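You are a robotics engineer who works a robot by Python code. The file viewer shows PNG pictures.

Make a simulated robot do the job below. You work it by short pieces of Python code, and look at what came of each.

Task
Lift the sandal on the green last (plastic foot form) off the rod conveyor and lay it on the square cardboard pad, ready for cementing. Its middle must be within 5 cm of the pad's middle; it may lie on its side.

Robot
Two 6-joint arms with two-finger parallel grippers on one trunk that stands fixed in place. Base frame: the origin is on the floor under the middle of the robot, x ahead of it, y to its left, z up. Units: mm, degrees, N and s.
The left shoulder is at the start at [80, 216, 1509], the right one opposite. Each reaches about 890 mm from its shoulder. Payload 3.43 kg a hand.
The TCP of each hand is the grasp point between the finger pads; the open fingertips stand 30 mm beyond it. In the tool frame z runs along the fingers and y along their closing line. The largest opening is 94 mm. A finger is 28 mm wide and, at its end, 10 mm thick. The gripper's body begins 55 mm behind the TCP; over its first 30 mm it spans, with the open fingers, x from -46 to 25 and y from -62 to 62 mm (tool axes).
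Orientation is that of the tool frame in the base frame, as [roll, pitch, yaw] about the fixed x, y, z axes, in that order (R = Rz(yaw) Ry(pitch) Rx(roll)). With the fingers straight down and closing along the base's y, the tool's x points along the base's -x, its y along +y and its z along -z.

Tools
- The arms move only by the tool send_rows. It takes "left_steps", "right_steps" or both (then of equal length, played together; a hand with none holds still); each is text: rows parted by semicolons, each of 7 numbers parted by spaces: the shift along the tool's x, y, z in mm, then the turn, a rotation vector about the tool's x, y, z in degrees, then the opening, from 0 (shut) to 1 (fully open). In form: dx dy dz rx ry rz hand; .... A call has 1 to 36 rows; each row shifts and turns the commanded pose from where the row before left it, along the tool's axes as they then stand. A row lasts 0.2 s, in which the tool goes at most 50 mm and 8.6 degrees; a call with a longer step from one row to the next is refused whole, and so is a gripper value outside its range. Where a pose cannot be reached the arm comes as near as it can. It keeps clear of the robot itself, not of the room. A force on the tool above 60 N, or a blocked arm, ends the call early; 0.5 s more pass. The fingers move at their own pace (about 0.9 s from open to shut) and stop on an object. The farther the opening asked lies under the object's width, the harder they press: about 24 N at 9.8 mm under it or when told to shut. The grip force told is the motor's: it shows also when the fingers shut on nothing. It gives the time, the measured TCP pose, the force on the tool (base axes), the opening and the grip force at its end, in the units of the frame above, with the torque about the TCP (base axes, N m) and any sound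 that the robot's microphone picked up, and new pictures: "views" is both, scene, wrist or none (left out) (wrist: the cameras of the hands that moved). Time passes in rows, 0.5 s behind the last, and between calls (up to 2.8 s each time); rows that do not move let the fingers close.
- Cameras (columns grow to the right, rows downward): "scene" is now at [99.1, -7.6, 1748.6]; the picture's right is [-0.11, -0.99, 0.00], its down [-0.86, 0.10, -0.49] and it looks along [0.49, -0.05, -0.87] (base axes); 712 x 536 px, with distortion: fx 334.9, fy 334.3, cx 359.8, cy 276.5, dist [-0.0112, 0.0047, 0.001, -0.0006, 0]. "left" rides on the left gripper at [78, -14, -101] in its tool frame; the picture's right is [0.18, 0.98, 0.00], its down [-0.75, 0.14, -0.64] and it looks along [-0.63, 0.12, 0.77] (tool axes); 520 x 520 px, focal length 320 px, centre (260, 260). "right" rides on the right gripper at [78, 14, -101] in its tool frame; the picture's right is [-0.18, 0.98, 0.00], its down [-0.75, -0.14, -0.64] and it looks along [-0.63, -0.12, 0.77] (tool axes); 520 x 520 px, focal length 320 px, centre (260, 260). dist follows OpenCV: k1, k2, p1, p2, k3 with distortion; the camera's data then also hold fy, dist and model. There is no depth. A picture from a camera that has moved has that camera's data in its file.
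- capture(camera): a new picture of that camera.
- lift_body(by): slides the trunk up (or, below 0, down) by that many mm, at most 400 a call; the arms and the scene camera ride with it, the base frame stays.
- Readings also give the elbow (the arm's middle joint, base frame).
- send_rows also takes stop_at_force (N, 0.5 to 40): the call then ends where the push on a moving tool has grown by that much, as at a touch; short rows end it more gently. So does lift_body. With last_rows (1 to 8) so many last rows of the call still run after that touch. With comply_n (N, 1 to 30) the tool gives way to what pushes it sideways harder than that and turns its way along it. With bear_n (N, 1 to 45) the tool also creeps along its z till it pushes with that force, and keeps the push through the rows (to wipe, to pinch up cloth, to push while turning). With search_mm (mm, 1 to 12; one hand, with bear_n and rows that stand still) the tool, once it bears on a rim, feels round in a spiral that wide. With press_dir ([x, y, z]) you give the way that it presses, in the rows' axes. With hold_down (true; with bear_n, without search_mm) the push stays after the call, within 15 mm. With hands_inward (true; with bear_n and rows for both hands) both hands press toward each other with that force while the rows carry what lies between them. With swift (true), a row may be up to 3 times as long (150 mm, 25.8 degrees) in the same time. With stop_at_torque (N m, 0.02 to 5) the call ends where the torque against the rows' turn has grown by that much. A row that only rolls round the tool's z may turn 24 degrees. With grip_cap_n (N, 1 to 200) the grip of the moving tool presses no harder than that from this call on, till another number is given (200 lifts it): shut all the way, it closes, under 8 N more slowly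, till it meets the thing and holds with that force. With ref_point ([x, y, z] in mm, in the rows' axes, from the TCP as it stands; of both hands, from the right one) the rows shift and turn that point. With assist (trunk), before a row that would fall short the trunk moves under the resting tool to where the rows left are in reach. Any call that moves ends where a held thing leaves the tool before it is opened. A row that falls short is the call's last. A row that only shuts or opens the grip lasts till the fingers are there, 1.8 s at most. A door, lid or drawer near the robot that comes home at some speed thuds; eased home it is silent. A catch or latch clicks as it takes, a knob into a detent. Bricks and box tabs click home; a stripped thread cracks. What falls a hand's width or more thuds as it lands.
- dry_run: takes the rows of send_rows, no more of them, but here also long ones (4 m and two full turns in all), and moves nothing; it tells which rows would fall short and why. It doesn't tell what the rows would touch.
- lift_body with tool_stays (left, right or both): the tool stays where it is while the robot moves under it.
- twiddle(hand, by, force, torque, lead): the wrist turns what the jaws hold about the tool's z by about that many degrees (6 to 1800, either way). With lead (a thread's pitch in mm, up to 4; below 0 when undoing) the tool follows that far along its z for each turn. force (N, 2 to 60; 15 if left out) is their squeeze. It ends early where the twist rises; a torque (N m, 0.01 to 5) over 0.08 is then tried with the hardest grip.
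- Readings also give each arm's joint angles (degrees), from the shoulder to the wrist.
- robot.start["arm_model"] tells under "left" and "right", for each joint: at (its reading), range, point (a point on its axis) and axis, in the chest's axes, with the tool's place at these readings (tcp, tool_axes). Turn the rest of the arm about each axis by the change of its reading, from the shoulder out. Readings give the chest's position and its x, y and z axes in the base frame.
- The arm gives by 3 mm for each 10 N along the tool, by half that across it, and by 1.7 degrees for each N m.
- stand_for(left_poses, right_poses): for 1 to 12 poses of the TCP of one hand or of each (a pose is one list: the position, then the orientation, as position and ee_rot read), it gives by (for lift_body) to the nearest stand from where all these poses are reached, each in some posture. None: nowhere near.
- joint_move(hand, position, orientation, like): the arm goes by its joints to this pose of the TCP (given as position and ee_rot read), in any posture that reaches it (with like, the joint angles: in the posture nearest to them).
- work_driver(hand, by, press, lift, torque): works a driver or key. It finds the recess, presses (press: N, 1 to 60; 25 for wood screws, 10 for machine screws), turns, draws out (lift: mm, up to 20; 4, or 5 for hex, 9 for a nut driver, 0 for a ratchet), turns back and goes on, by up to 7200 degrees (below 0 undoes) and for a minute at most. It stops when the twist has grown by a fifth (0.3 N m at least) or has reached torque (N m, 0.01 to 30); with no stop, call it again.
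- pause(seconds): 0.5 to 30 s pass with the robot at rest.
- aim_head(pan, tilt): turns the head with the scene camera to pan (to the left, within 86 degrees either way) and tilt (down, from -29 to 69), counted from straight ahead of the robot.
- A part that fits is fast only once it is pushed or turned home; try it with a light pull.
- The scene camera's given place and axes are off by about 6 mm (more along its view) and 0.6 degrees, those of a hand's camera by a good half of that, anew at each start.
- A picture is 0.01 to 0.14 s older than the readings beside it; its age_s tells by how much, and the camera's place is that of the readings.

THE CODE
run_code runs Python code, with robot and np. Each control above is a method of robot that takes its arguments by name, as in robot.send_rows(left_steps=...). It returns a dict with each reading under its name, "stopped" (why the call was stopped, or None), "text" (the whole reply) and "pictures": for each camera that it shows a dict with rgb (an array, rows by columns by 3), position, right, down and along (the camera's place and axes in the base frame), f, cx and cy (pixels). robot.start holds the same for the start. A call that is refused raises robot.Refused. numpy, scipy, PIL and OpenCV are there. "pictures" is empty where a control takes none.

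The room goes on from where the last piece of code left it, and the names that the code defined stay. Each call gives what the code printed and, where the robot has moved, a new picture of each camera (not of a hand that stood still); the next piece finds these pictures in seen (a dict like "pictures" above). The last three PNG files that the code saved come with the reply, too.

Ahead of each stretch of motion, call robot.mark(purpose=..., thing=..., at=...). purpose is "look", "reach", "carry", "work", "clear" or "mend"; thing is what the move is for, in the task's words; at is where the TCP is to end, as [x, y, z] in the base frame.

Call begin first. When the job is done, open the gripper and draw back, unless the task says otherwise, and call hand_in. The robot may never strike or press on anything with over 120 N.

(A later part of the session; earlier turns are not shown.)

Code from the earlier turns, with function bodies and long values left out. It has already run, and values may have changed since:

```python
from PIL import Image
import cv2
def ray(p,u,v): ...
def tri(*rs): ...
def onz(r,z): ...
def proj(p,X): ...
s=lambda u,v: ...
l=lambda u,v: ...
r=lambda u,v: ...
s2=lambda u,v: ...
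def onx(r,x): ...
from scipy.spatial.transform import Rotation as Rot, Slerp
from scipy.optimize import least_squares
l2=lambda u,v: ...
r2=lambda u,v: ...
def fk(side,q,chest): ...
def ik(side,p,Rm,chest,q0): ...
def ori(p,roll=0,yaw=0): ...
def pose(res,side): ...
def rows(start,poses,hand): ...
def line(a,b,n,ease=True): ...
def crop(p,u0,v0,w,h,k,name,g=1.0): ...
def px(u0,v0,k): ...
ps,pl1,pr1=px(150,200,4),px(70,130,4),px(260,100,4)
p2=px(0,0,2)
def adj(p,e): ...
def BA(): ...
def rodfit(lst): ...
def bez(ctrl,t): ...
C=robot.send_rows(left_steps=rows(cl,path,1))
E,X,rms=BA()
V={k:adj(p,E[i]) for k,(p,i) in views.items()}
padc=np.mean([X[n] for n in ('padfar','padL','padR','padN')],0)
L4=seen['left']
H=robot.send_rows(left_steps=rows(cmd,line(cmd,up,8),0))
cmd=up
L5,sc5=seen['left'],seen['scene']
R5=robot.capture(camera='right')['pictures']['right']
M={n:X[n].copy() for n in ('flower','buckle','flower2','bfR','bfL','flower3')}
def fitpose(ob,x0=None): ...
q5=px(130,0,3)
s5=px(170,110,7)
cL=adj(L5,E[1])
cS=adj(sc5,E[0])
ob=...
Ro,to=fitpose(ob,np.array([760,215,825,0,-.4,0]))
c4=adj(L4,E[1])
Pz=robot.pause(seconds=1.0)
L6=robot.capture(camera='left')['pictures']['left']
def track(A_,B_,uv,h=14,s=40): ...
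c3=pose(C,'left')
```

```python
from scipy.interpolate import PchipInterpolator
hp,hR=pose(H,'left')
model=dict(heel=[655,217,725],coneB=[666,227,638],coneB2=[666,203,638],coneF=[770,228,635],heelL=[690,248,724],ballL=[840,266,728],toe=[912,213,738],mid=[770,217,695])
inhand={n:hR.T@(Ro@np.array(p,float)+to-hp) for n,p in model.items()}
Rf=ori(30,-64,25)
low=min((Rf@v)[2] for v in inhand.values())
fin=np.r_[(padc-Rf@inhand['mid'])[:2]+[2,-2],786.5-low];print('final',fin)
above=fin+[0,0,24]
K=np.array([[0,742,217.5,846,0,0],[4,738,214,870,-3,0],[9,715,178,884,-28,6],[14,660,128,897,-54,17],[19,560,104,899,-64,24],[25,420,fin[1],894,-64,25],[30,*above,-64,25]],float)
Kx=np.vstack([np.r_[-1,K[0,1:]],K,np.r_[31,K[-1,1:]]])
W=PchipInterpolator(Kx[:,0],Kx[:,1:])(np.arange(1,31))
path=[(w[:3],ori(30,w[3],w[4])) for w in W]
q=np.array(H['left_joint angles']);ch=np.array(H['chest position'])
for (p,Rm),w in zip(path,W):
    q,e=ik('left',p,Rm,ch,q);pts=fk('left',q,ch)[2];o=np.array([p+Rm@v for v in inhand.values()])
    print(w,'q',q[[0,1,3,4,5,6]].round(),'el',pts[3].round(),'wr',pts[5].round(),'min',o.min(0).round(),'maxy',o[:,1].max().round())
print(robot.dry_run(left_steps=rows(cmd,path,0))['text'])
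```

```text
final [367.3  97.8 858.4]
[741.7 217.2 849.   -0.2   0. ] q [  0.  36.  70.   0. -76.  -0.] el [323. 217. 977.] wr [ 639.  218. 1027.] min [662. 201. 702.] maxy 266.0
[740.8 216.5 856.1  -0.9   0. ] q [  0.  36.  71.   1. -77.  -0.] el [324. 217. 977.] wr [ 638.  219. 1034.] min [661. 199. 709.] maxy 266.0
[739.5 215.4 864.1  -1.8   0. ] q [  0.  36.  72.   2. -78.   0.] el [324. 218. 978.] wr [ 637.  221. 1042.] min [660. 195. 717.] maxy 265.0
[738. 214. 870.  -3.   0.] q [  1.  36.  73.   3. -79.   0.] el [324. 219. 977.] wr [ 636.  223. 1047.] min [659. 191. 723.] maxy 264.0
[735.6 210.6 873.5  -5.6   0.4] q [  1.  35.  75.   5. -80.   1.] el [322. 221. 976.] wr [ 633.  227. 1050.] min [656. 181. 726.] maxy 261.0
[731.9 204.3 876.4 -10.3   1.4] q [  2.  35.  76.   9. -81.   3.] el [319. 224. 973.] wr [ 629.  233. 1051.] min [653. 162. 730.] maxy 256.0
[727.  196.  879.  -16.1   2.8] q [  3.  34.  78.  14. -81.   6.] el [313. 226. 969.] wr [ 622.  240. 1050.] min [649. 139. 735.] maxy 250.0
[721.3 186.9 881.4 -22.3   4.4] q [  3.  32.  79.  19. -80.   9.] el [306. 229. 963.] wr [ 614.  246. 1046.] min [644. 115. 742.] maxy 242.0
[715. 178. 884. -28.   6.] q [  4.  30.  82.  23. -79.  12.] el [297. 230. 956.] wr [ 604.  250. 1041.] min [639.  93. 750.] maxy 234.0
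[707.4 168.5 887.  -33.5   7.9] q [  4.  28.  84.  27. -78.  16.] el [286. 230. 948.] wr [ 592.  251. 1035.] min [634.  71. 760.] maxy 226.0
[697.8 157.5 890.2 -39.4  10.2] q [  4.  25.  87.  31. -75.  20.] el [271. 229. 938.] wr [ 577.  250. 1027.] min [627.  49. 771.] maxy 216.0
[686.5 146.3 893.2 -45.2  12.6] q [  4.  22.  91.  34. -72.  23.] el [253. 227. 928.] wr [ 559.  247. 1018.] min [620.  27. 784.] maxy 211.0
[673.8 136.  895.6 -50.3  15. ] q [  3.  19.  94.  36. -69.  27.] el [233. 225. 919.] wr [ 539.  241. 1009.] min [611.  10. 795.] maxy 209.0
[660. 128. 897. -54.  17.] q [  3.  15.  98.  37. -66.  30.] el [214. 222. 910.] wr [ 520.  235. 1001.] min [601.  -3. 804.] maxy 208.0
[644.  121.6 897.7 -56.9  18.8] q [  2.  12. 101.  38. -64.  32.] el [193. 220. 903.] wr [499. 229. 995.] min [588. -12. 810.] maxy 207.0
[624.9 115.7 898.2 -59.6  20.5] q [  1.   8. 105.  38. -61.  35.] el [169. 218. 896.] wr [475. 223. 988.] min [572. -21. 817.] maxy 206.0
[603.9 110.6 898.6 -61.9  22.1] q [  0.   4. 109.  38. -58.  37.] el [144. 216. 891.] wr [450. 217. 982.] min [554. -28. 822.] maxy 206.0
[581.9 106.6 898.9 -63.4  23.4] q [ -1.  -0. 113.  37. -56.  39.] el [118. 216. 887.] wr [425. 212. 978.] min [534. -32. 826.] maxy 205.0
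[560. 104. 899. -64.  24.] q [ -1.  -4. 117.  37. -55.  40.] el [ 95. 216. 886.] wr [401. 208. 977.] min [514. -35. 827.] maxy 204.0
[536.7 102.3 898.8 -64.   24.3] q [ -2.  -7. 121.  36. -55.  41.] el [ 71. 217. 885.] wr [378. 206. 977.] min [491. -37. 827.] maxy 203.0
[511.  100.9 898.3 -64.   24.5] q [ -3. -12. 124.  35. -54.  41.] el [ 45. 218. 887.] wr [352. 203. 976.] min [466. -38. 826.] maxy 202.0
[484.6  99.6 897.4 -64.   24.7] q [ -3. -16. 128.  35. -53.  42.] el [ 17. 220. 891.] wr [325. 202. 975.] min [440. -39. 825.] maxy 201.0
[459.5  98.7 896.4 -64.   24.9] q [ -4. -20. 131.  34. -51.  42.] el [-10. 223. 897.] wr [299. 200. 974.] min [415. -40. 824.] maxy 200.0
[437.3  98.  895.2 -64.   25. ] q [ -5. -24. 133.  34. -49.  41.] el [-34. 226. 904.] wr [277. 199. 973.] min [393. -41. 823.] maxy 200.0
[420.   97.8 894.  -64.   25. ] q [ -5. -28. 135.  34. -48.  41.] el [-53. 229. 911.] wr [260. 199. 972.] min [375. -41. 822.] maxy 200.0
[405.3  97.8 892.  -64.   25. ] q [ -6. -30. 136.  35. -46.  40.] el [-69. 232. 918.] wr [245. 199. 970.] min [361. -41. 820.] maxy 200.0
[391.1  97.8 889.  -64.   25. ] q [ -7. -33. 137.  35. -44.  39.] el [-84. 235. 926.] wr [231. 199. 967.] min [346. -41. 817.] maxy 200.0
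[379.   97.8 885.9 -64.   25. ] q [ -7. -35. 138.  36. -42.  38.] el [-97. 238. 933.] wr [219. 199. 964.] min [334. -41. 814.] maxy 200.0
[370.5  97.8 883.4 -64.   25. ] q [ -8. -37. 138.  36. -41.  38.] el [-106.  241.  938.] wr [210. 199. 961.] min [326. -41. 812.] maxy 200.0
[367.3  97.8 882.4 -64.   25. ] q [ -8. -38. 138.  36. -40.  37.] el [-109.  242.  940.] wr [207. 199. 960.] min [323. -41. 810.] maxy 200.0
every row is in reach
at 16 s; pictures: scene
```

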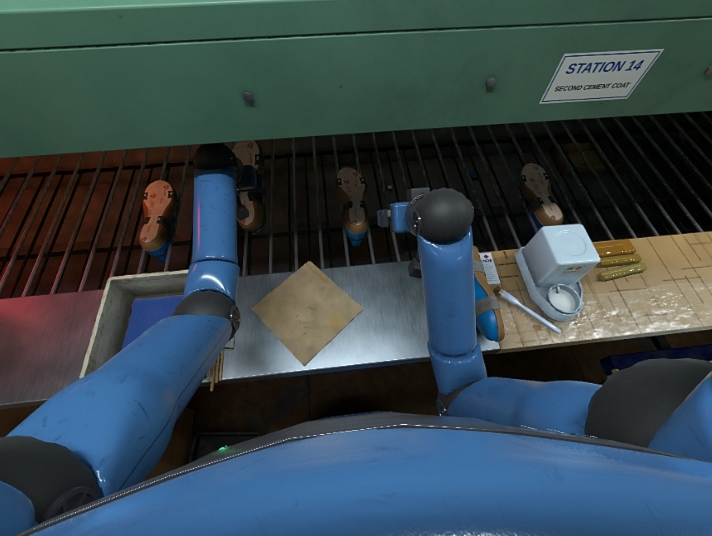

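```python
print('tray near corner',onz(ray(V['s1'],*ps(335,780)),880))
K[2,2]=168;K[3,2]=114;K[4,2]=99
Kx=np.vstack([np.r_[-1,K[0,1:]],K,np.r_[31,K[-1,1:]]])
W=PchipInterpolator(Kx[:,0],Kx[:,1:])(np.arange(1,31))
path=[(w[:3],ori(30,w[3],w[4])) for w in W]
t=robot.dry_run(left_steps=rows(cmd,path,0))['text'];print(t)
if t.startswith('every row'):
    robot.mark(purpose='carry',thing='sandal on the green last',at=fin.round(1).tolist())
    J=robot.send_rows(left_steps=rows(cmd,path,0));print(J['text']);cmd=path[-1]
```

```text
tray near corner [280.9 281.6 880. ]
every row is in reach
time: 22.2
left_position: [367.1, 95.4, 883.4]
left_ee_rot: [-113.1, 12.4, -127.8]
left_ft_force: [-0.4, -0.2, -6.5]
left_moment: [0.13, 0.27, -0.03]
left_grip_width: 73.9
left_grip_force: 23.2
left_joint angles: [-7.5, -37.5, 0.0, 138.0, 36.8, -41.1, 37.0]
left_elbow: [-110.7, 242.8, 940.5]
right_position: [504.4, -150.5, 975.8]
right_ee_rot: [-179.8, 40.0, -179.9]
right_ft_force: [0.5, -0.2, -0.5]
right_moment: [0.0, 0.02, -0.01]
right_grip_width: 94.3
right_grip_force: 0.1
right_joint angles: [-12.8, 7.8, 0.0, 136.9, -8.5, -105.2, 7.5]
right_elbow: [160.9, -197.8, 896.3]
left joints allow a turn about the tool's z of: [210.0, -130.0]
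trunk travel left (down, up): [-580.0, 260.0]
chest position: [0.6, 0.9, 1249.4]
chest axes: [[1.0, 0.0, -0.0005], [0.0, 1.0, -0.0001], [0.0005, 0.0001, 1.0]]
head pan, tilt: [-6.3, 60.4]
at 22 s; pictures: scene, left
```

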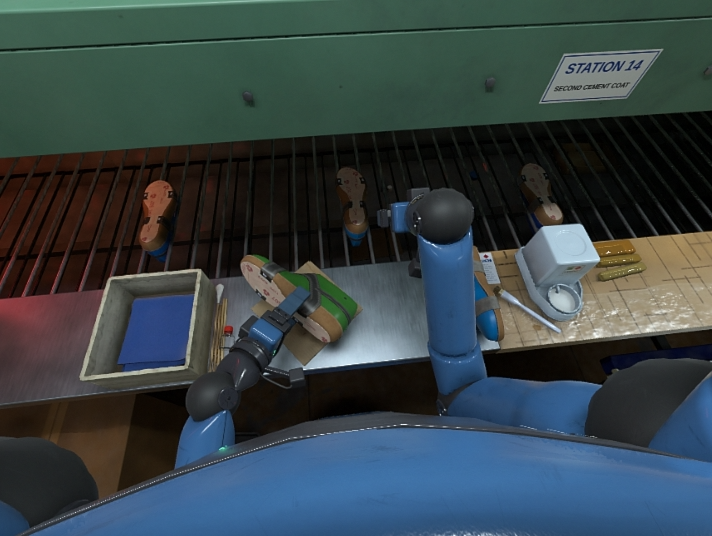

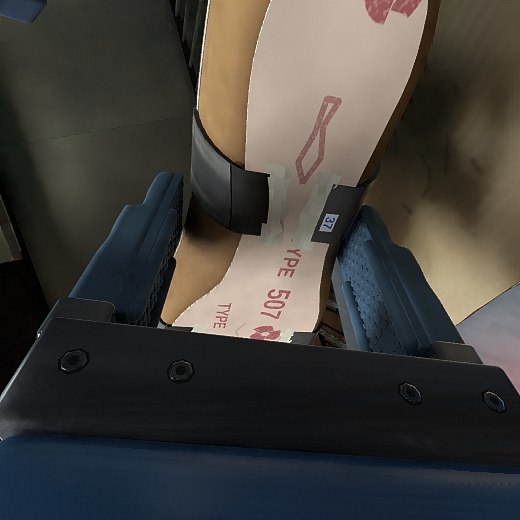

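```python
sc7=seen['scene'];c7=adj(sc7,E[0]);jp,jR=pose(J,'left')
def overlay(p,cam,pts,u0=200,v0=230,w=180,h=160,k=6):
    a=np.array(Image.fromarray((255*(p['rgb'][v0:v0+h,u0:u0+w]/255.)**.75).astype('uint8')).resize((w*k,h*k),Image.LANCZOS))
    for n,Xw in pts.items():
        q=((proj(cam,Xw)-[u0,v0]+.5)*k).astype(int);cv2.circle(a,tuple(q.tolist()),4,(255,0,255),-1);cv2.putText(a,n,(int(q[0])+5,int(q[1])),0,.5,(255,255,0),1)
    Image.fromarray(a).save('s.png')
pts={n:jp+jR@v for n,v in inhand.items()};print(pts)
pts.update({n:X[n] for n in ('padfar','padN','padR')});pts['pad']=padc
overlay(sc7,c7,pts)
```

```text
{'heel': array([321.9,   3.7, 848.1]), 'coneB': array([392.7, -34.3, 811.5]), 'coneB2': array([395.8, -43.4, 833.5]), 'coneF': array([462.7,  40.1, 831.1]), 'heelL': array([341.5,  40.3, 826.6]), 'ballL': array([434.2, 158.6, 842.5]), 'toe': array([480.6, 196.8, 909.4]), 'mid': array([419.4,  70.3, 861.6])}
at 22 s; pictures: s.png
```

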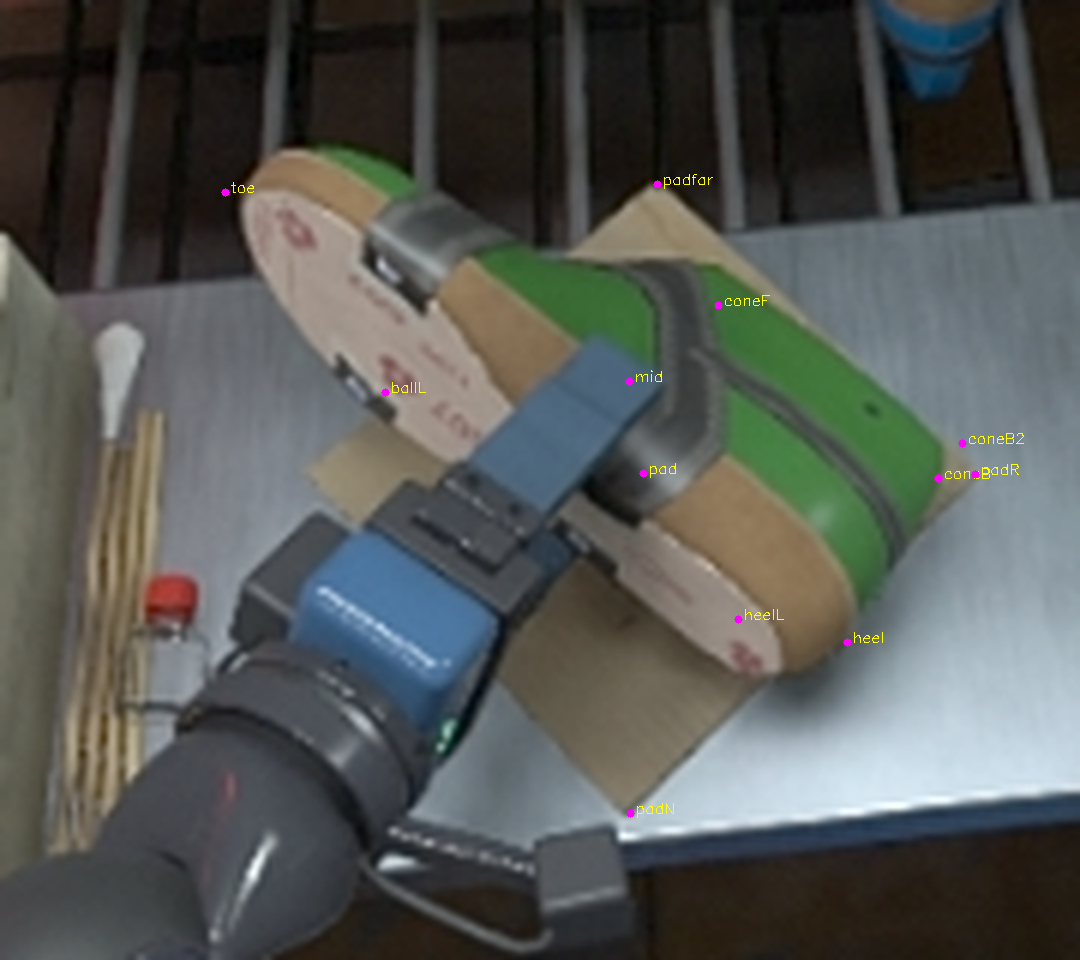

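```python
path=[(cmd[0]+[-min(i,4)*.3,min(i,4)*1.0,-d],Rf) for i,d in enumerate([4,8.5,13,17,20,22,24,26,28,30,32,34,36,38],1)]
Kk=robot.send_rows(left_steps=rows(cmd,path,0),stop_at_force=4);print(Kk['text'])
```

```text
time: 25.4
left_position: [365.4, 99.7, 848.4]
left_ee_rot: [-112.4, 12.1, -127.6]
left_ft_force: [0.3, 0.7, -4.2]
left_moment: [-0.02, 0.2, 0.02]
left_grip_width: 74.0
left_grip_force: 22.5
left_joint angles: [-5.7, -38.0, 0.0, 131.7, 44.8, -36.6, 27.5]
left_elbow: [-112.1, 235.8, 939.4]
right_position: [504.3, -150.6, 975.7]
right_ee_rot: [-179.8, 40.0, -179.9]
right_ft_force: [-0.2, 0.1, -0.4]
right_moment: [-0.02, 0.03, 0.0]
right_grip_width: 94.3
right_grip_force: 0.0
right_joint angles: [-12.8, 7.8, 0.0, 136.9, -8.5, -105.2, 7.5]
right_elbow: [160.9, -197.8, 896.3]
left joints allow a turn about the tool's z of: [200.0, -140.0]
trunk travel left (down, up): [-581.0, 259.0]
chest position: [0.6, 0.9, 1249.3]
chest axes: [[1.0, 0.0, -0.0005], [0.0, 1.0, -0.0001], [0.0005, 0.0001, 1.0]]
head pan, tilt: [-6.3, 60.4]
stopped in row 13 (left hand): the force on the tool changed by as much as was asked; the commanded pose now lies on the row's line, as far along as the tool got
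at 25 s; pictures: scene, left
```

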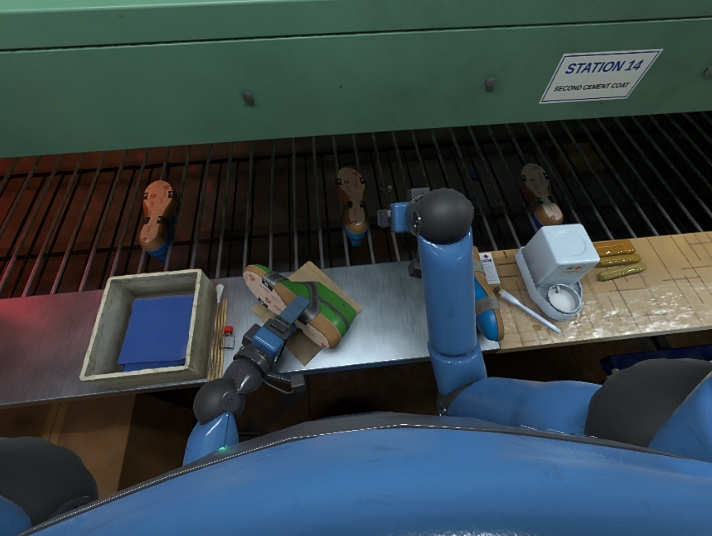

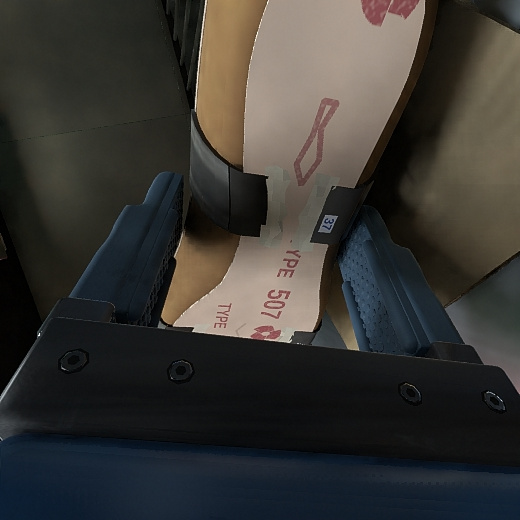

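```python
kp,kR=pose(Kk,'left');cmd=(kp,Rf)
back=-Rf[:,2].copy();back[2]=0;back/=np.linalg.norm(back)
prof=[(0,.5,.8),(0,1,.84),(0,1.5,.87),(0,2,.9),(1,2,.9),(4,2,.9),(9,2,.9),(16,3,.9),(25,6,.9),(36,11,1),(48,18,1),(58,25,1),(64,30,1),(66,32,1)]
path=[(kp+back*b_+[0,0,z],Rf) for b_,z,_ in prof];hs=[h for *_,h in prof]
t=robot.dry_run(left_steps=rows(cmd,path,hs))['text'];print(t,path[-1][0],path[-1][0]-205*Rf[:,2])
if t.startswith('every row'):
    robot.mark(purpose='clear',thing='sandal on the green last',at=path[-1][0].round(1).tolist())
    N=robot.send_rows(left_steps=rows(cmd,path,hs));print(N['text']);cmd=path[-1]
```

```text
left hand would fall short: row 13 (row 13: the arm would meet the robot's body; short by 8.0 mm and 0.0 degrees; no clear posture reaches the last pose from here; it does with the tool turned by [8.0, 4.0, 12.0] degrees about the base axes; with assist the robot looks for a place from which the rows are in reach) [309.6 135.  880.4] [149.3 236.3 958.2]
at 25 s; pictures: scene
```

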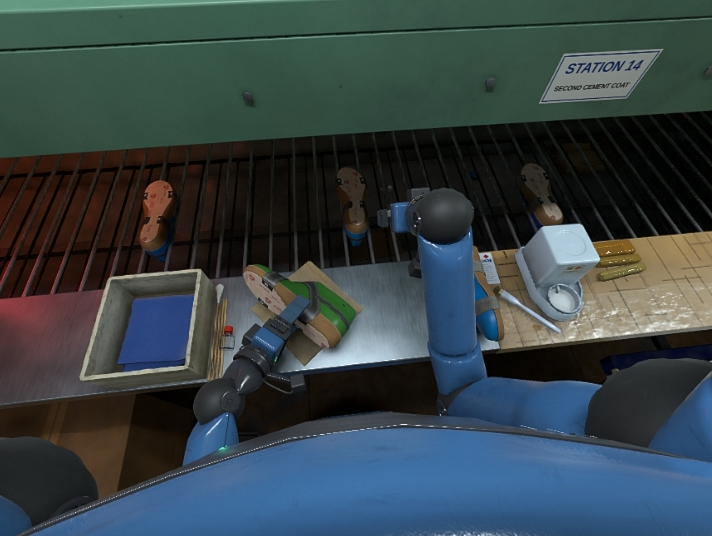

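```python
prof=[(0,.5,.8),(0,1,.84),(0,1.5,.87),(0,2,.9),(1,2,.9),(4,2,.9),(9,2,.9),(16,3,.9),(25,6,.9),(35,10,1),(44,14,1),(50,17,1),(52,18,1)]
path=[(kp+back*b_+[0,0,z],Rf) for b_,z,_ in prof];hs=[h for *_,h in prof]
t=robot.dry_run(left_steps=rows(cmd,path,hs))['text'];print(t)
if t.startswith('every row'):
    robot.mark(purpose='clear',thing='sandal on the green last',at=path[-1][0].round(1).tolist())
    N=robot.send_rows(left_steps=rows(cmd,path,hs));print(N['text']);cmd=path[-1]
```

```text
every row is in reach
time: 29.4
left_position: [322.5, 129.2, 869.3]
left_ee_rot: [-112.6, 12.3, -127.5]
left_ft_force: [-0.7, 0.2, 0.5]
left_moment: [-0.01, 0.03, 0.03]
left_grip_width: 93.8
left_grip_force: 0.1
left_joint angles: [11.0, -46.1, 0.0, 138.1, 57.8, -48.8, 10.6]
left_elbow: [-151.5, 170.7, 975.7]
right_position: [504.0, -150.5, 976.0]
right_ee_rot: [-179.8, 40.0, -179.9]
right_ft_force: [0.1, -0.3, 0.1]
right_moment: [0.0, -0.02, 0.02]
right_grip_width: 94.3
right_grip_force: 0.0
right_joint angles: [-12.8, 7.8, 0.0, 136.9, -8.6, -105.2, 7.5]
right_elbow: [160.9, -197.8, 896.3]
left joints allow a turn about the tool's z of: [180.0, -160.0]
trunk travel left (down, up): [-581.0, 259.0]
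chest position: [0.1, 0.8, 1249.4]
chest axes: [[1.0, 0.0, -0.0001], [0.0, 1.0, 0.0], [0.0001, 0.0, 1.0]]
head pan, tilt: [-6.3, 60.4]
at 29 s; pictures: scene, left
```

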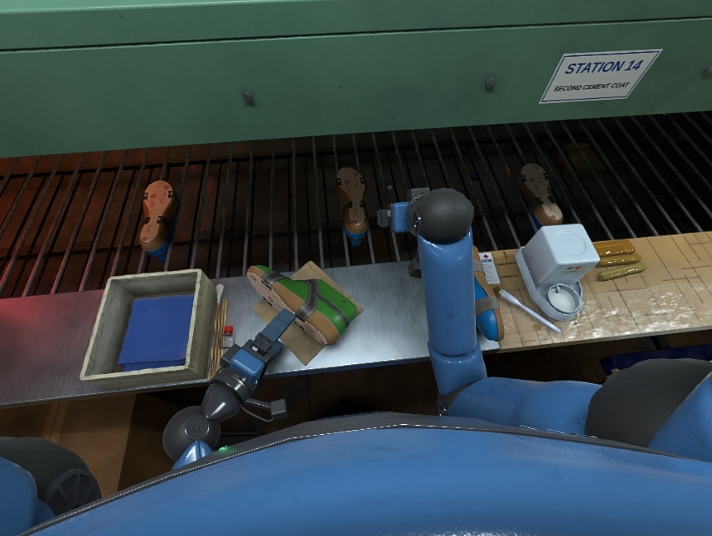

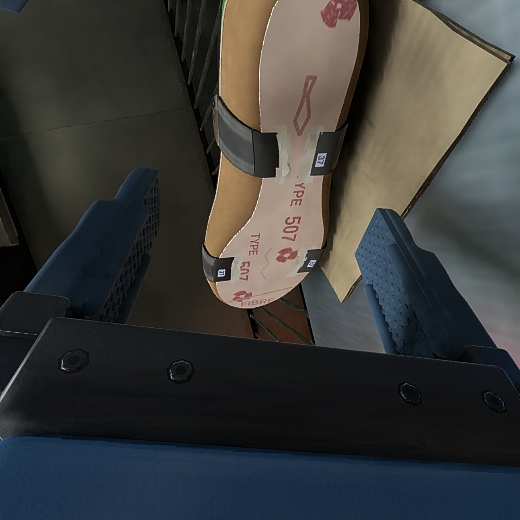

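```python
L8,sc8=seen['left'],seen['scene'];c8=adj(L8,E[1])
ob=[(c8,n,np.array(uv,float)) for n,uv in dict(flower=(339,7),buckle=(320.5,160),fishtip=(298.5,136),fishtail=(312,76),flower2=(287,254.5),bfR=(221.5,272.5),bfL=(313,264),flower3=(242,296)).items()]
kRo=kR@hR.T@Ro
R8,t8=fitpose(ob,np.r_[395,80,830,Rot.from_matrix(kRo).as_rotvec()])
for n,p in dict(mid=[770,217,695],box=[782,217,697],com=[752,217,700],sole=[782,217,738]).items():
    w=R8@np.array(p)+t8;print(n,w,'off',np.linalg.norm((w-padc)[:2]).round(1))
off=np.linalg.norm((R8@np.array([770,217,695])+t8-padc)[:2])
if off<25:
    robot.mark(purpose='clear',thing='sandal on the green last',at=[322.5,129.2,979])
    O=robot.lift_body(by=110);print(O['text'])
```

```text
pivot [405.   88.5 821.6] rpy [-75.8  -3.7  46.7] res [-0.  -0.5  0.8  0.3  0.6 -0.6 -0.8  1.   0.1  0.3 -0.  -0.7 -1.2 -0.5  0.5  0.8]
mid [429.9  72.5 814.6] off 12.3
box [436.7  82.6 815.8] off 20.3
com [414.   62.7 814.7] off 12.7
sole [407.3 109.3 825.9] off 36.0
time: 31.3
left_position: [323.0, 130.1, 977.7]
left_ee_rot: [-112.6, 12.3, -127.5]
left_ft_force: [0.7, 1.1, 0.4]
left_moment: [0.01, 0.01, 0.02]
left_grip_width: 93.8
left_grip_force: 0.1
left_joint angles: [11.0, -45.9, 0.0, 138.0, 57.8, -48.8, 10.7]
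left_elbow: [-148.7, 172.0, 1079.9]
right_position: [504.6, -148.9, 1086.0]
right_ee_rot: [-179.9, 40.0, -179.9]
right_ft_force: [0.1, 0.4, -0.3]
right_moment: [-0.03, -0.03, -0.01]
right_grip_width: 94.3
right_grip_force: 0.1
right_joint angles: [-12.8, 7.8, 0.0, 136.8, -8.5, -105.1, 7.5]
right_elbow: [165.6, -199.0, 1002.7]
trunk travel left (down, up): [-691.0, 149.0]
chest position: [-1.1, 0.9, 1360.1]
chest axes: [[1.0, 0.0, -0.0001], [0.0, 1.0, 0.0], [0.0001, 0.0, 1.0]]
head pan, tilt: [-6.3, 60.4]
at 31 s; pictures: scene, right, left
```

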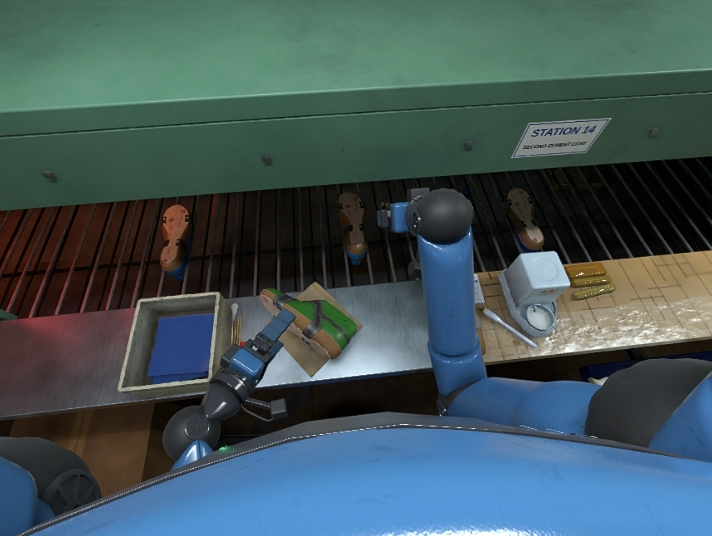

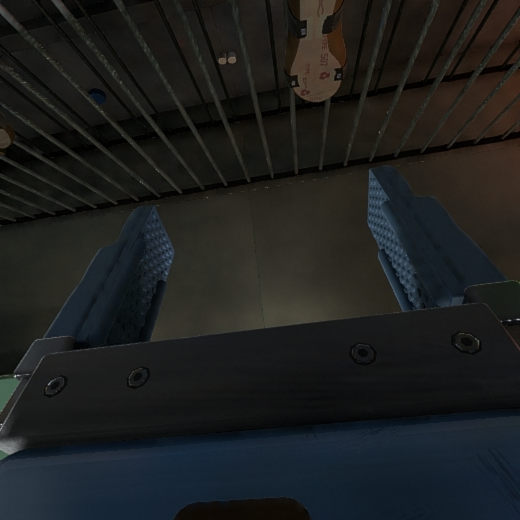

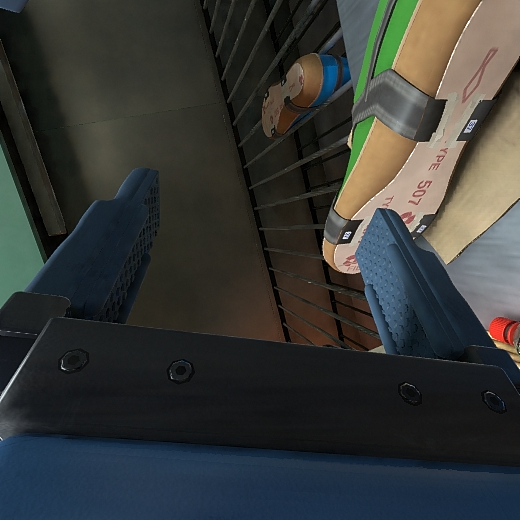

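```python
sc9=seen['scene'];pts={n:R8@np.array(model[n],float)+t8 for n in ('heel','toe','mid')}
pts.update({n:X[n] for n in ('padfar','padN','padR')});pts['pad']=padc
overlay(sc9,adj(sc9,E[0]),pts,u0=200,v0=250)
print(proj(adj(seen['left'],E[1]),R8@M['buckle']+t8))
```

```text
[470.8 122.5]
at 31 s; pictures: s.png
```

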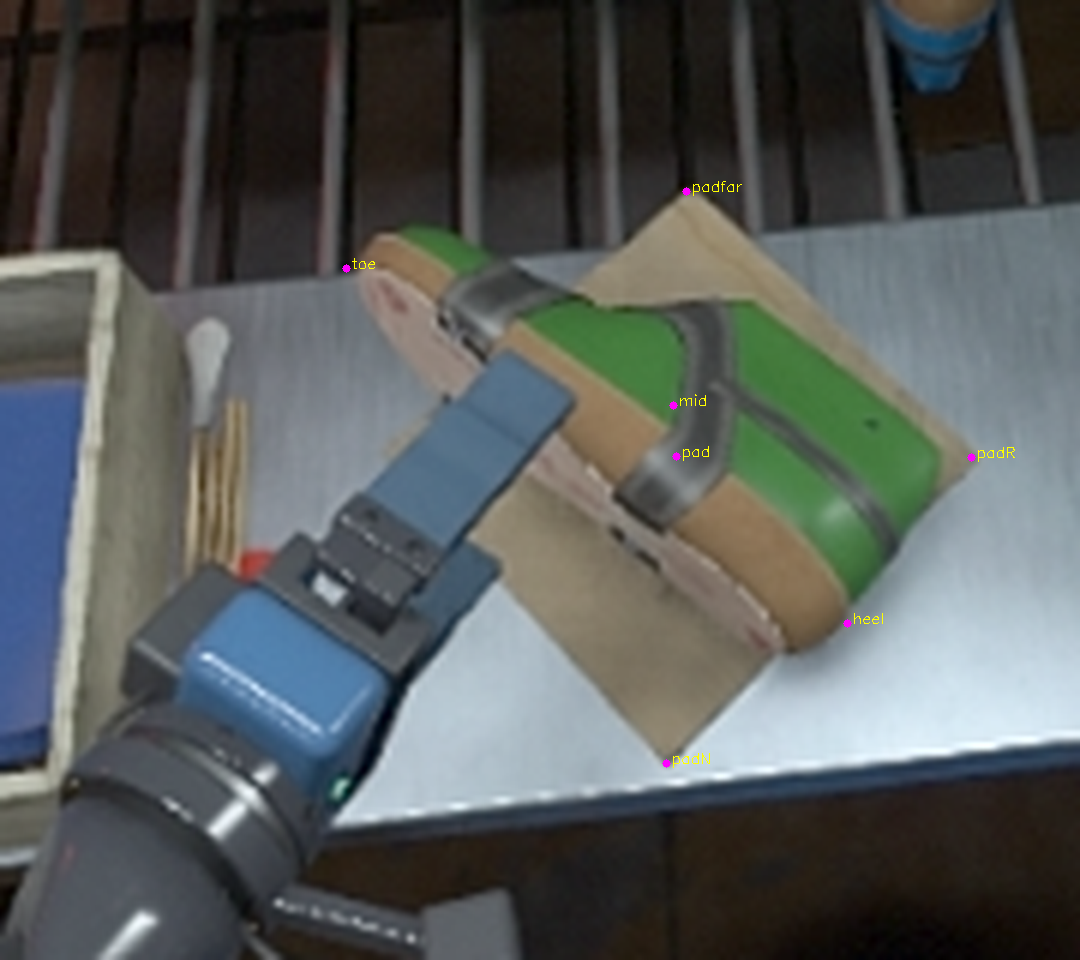

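Request:
hand_in()

```text
Handed in.
```

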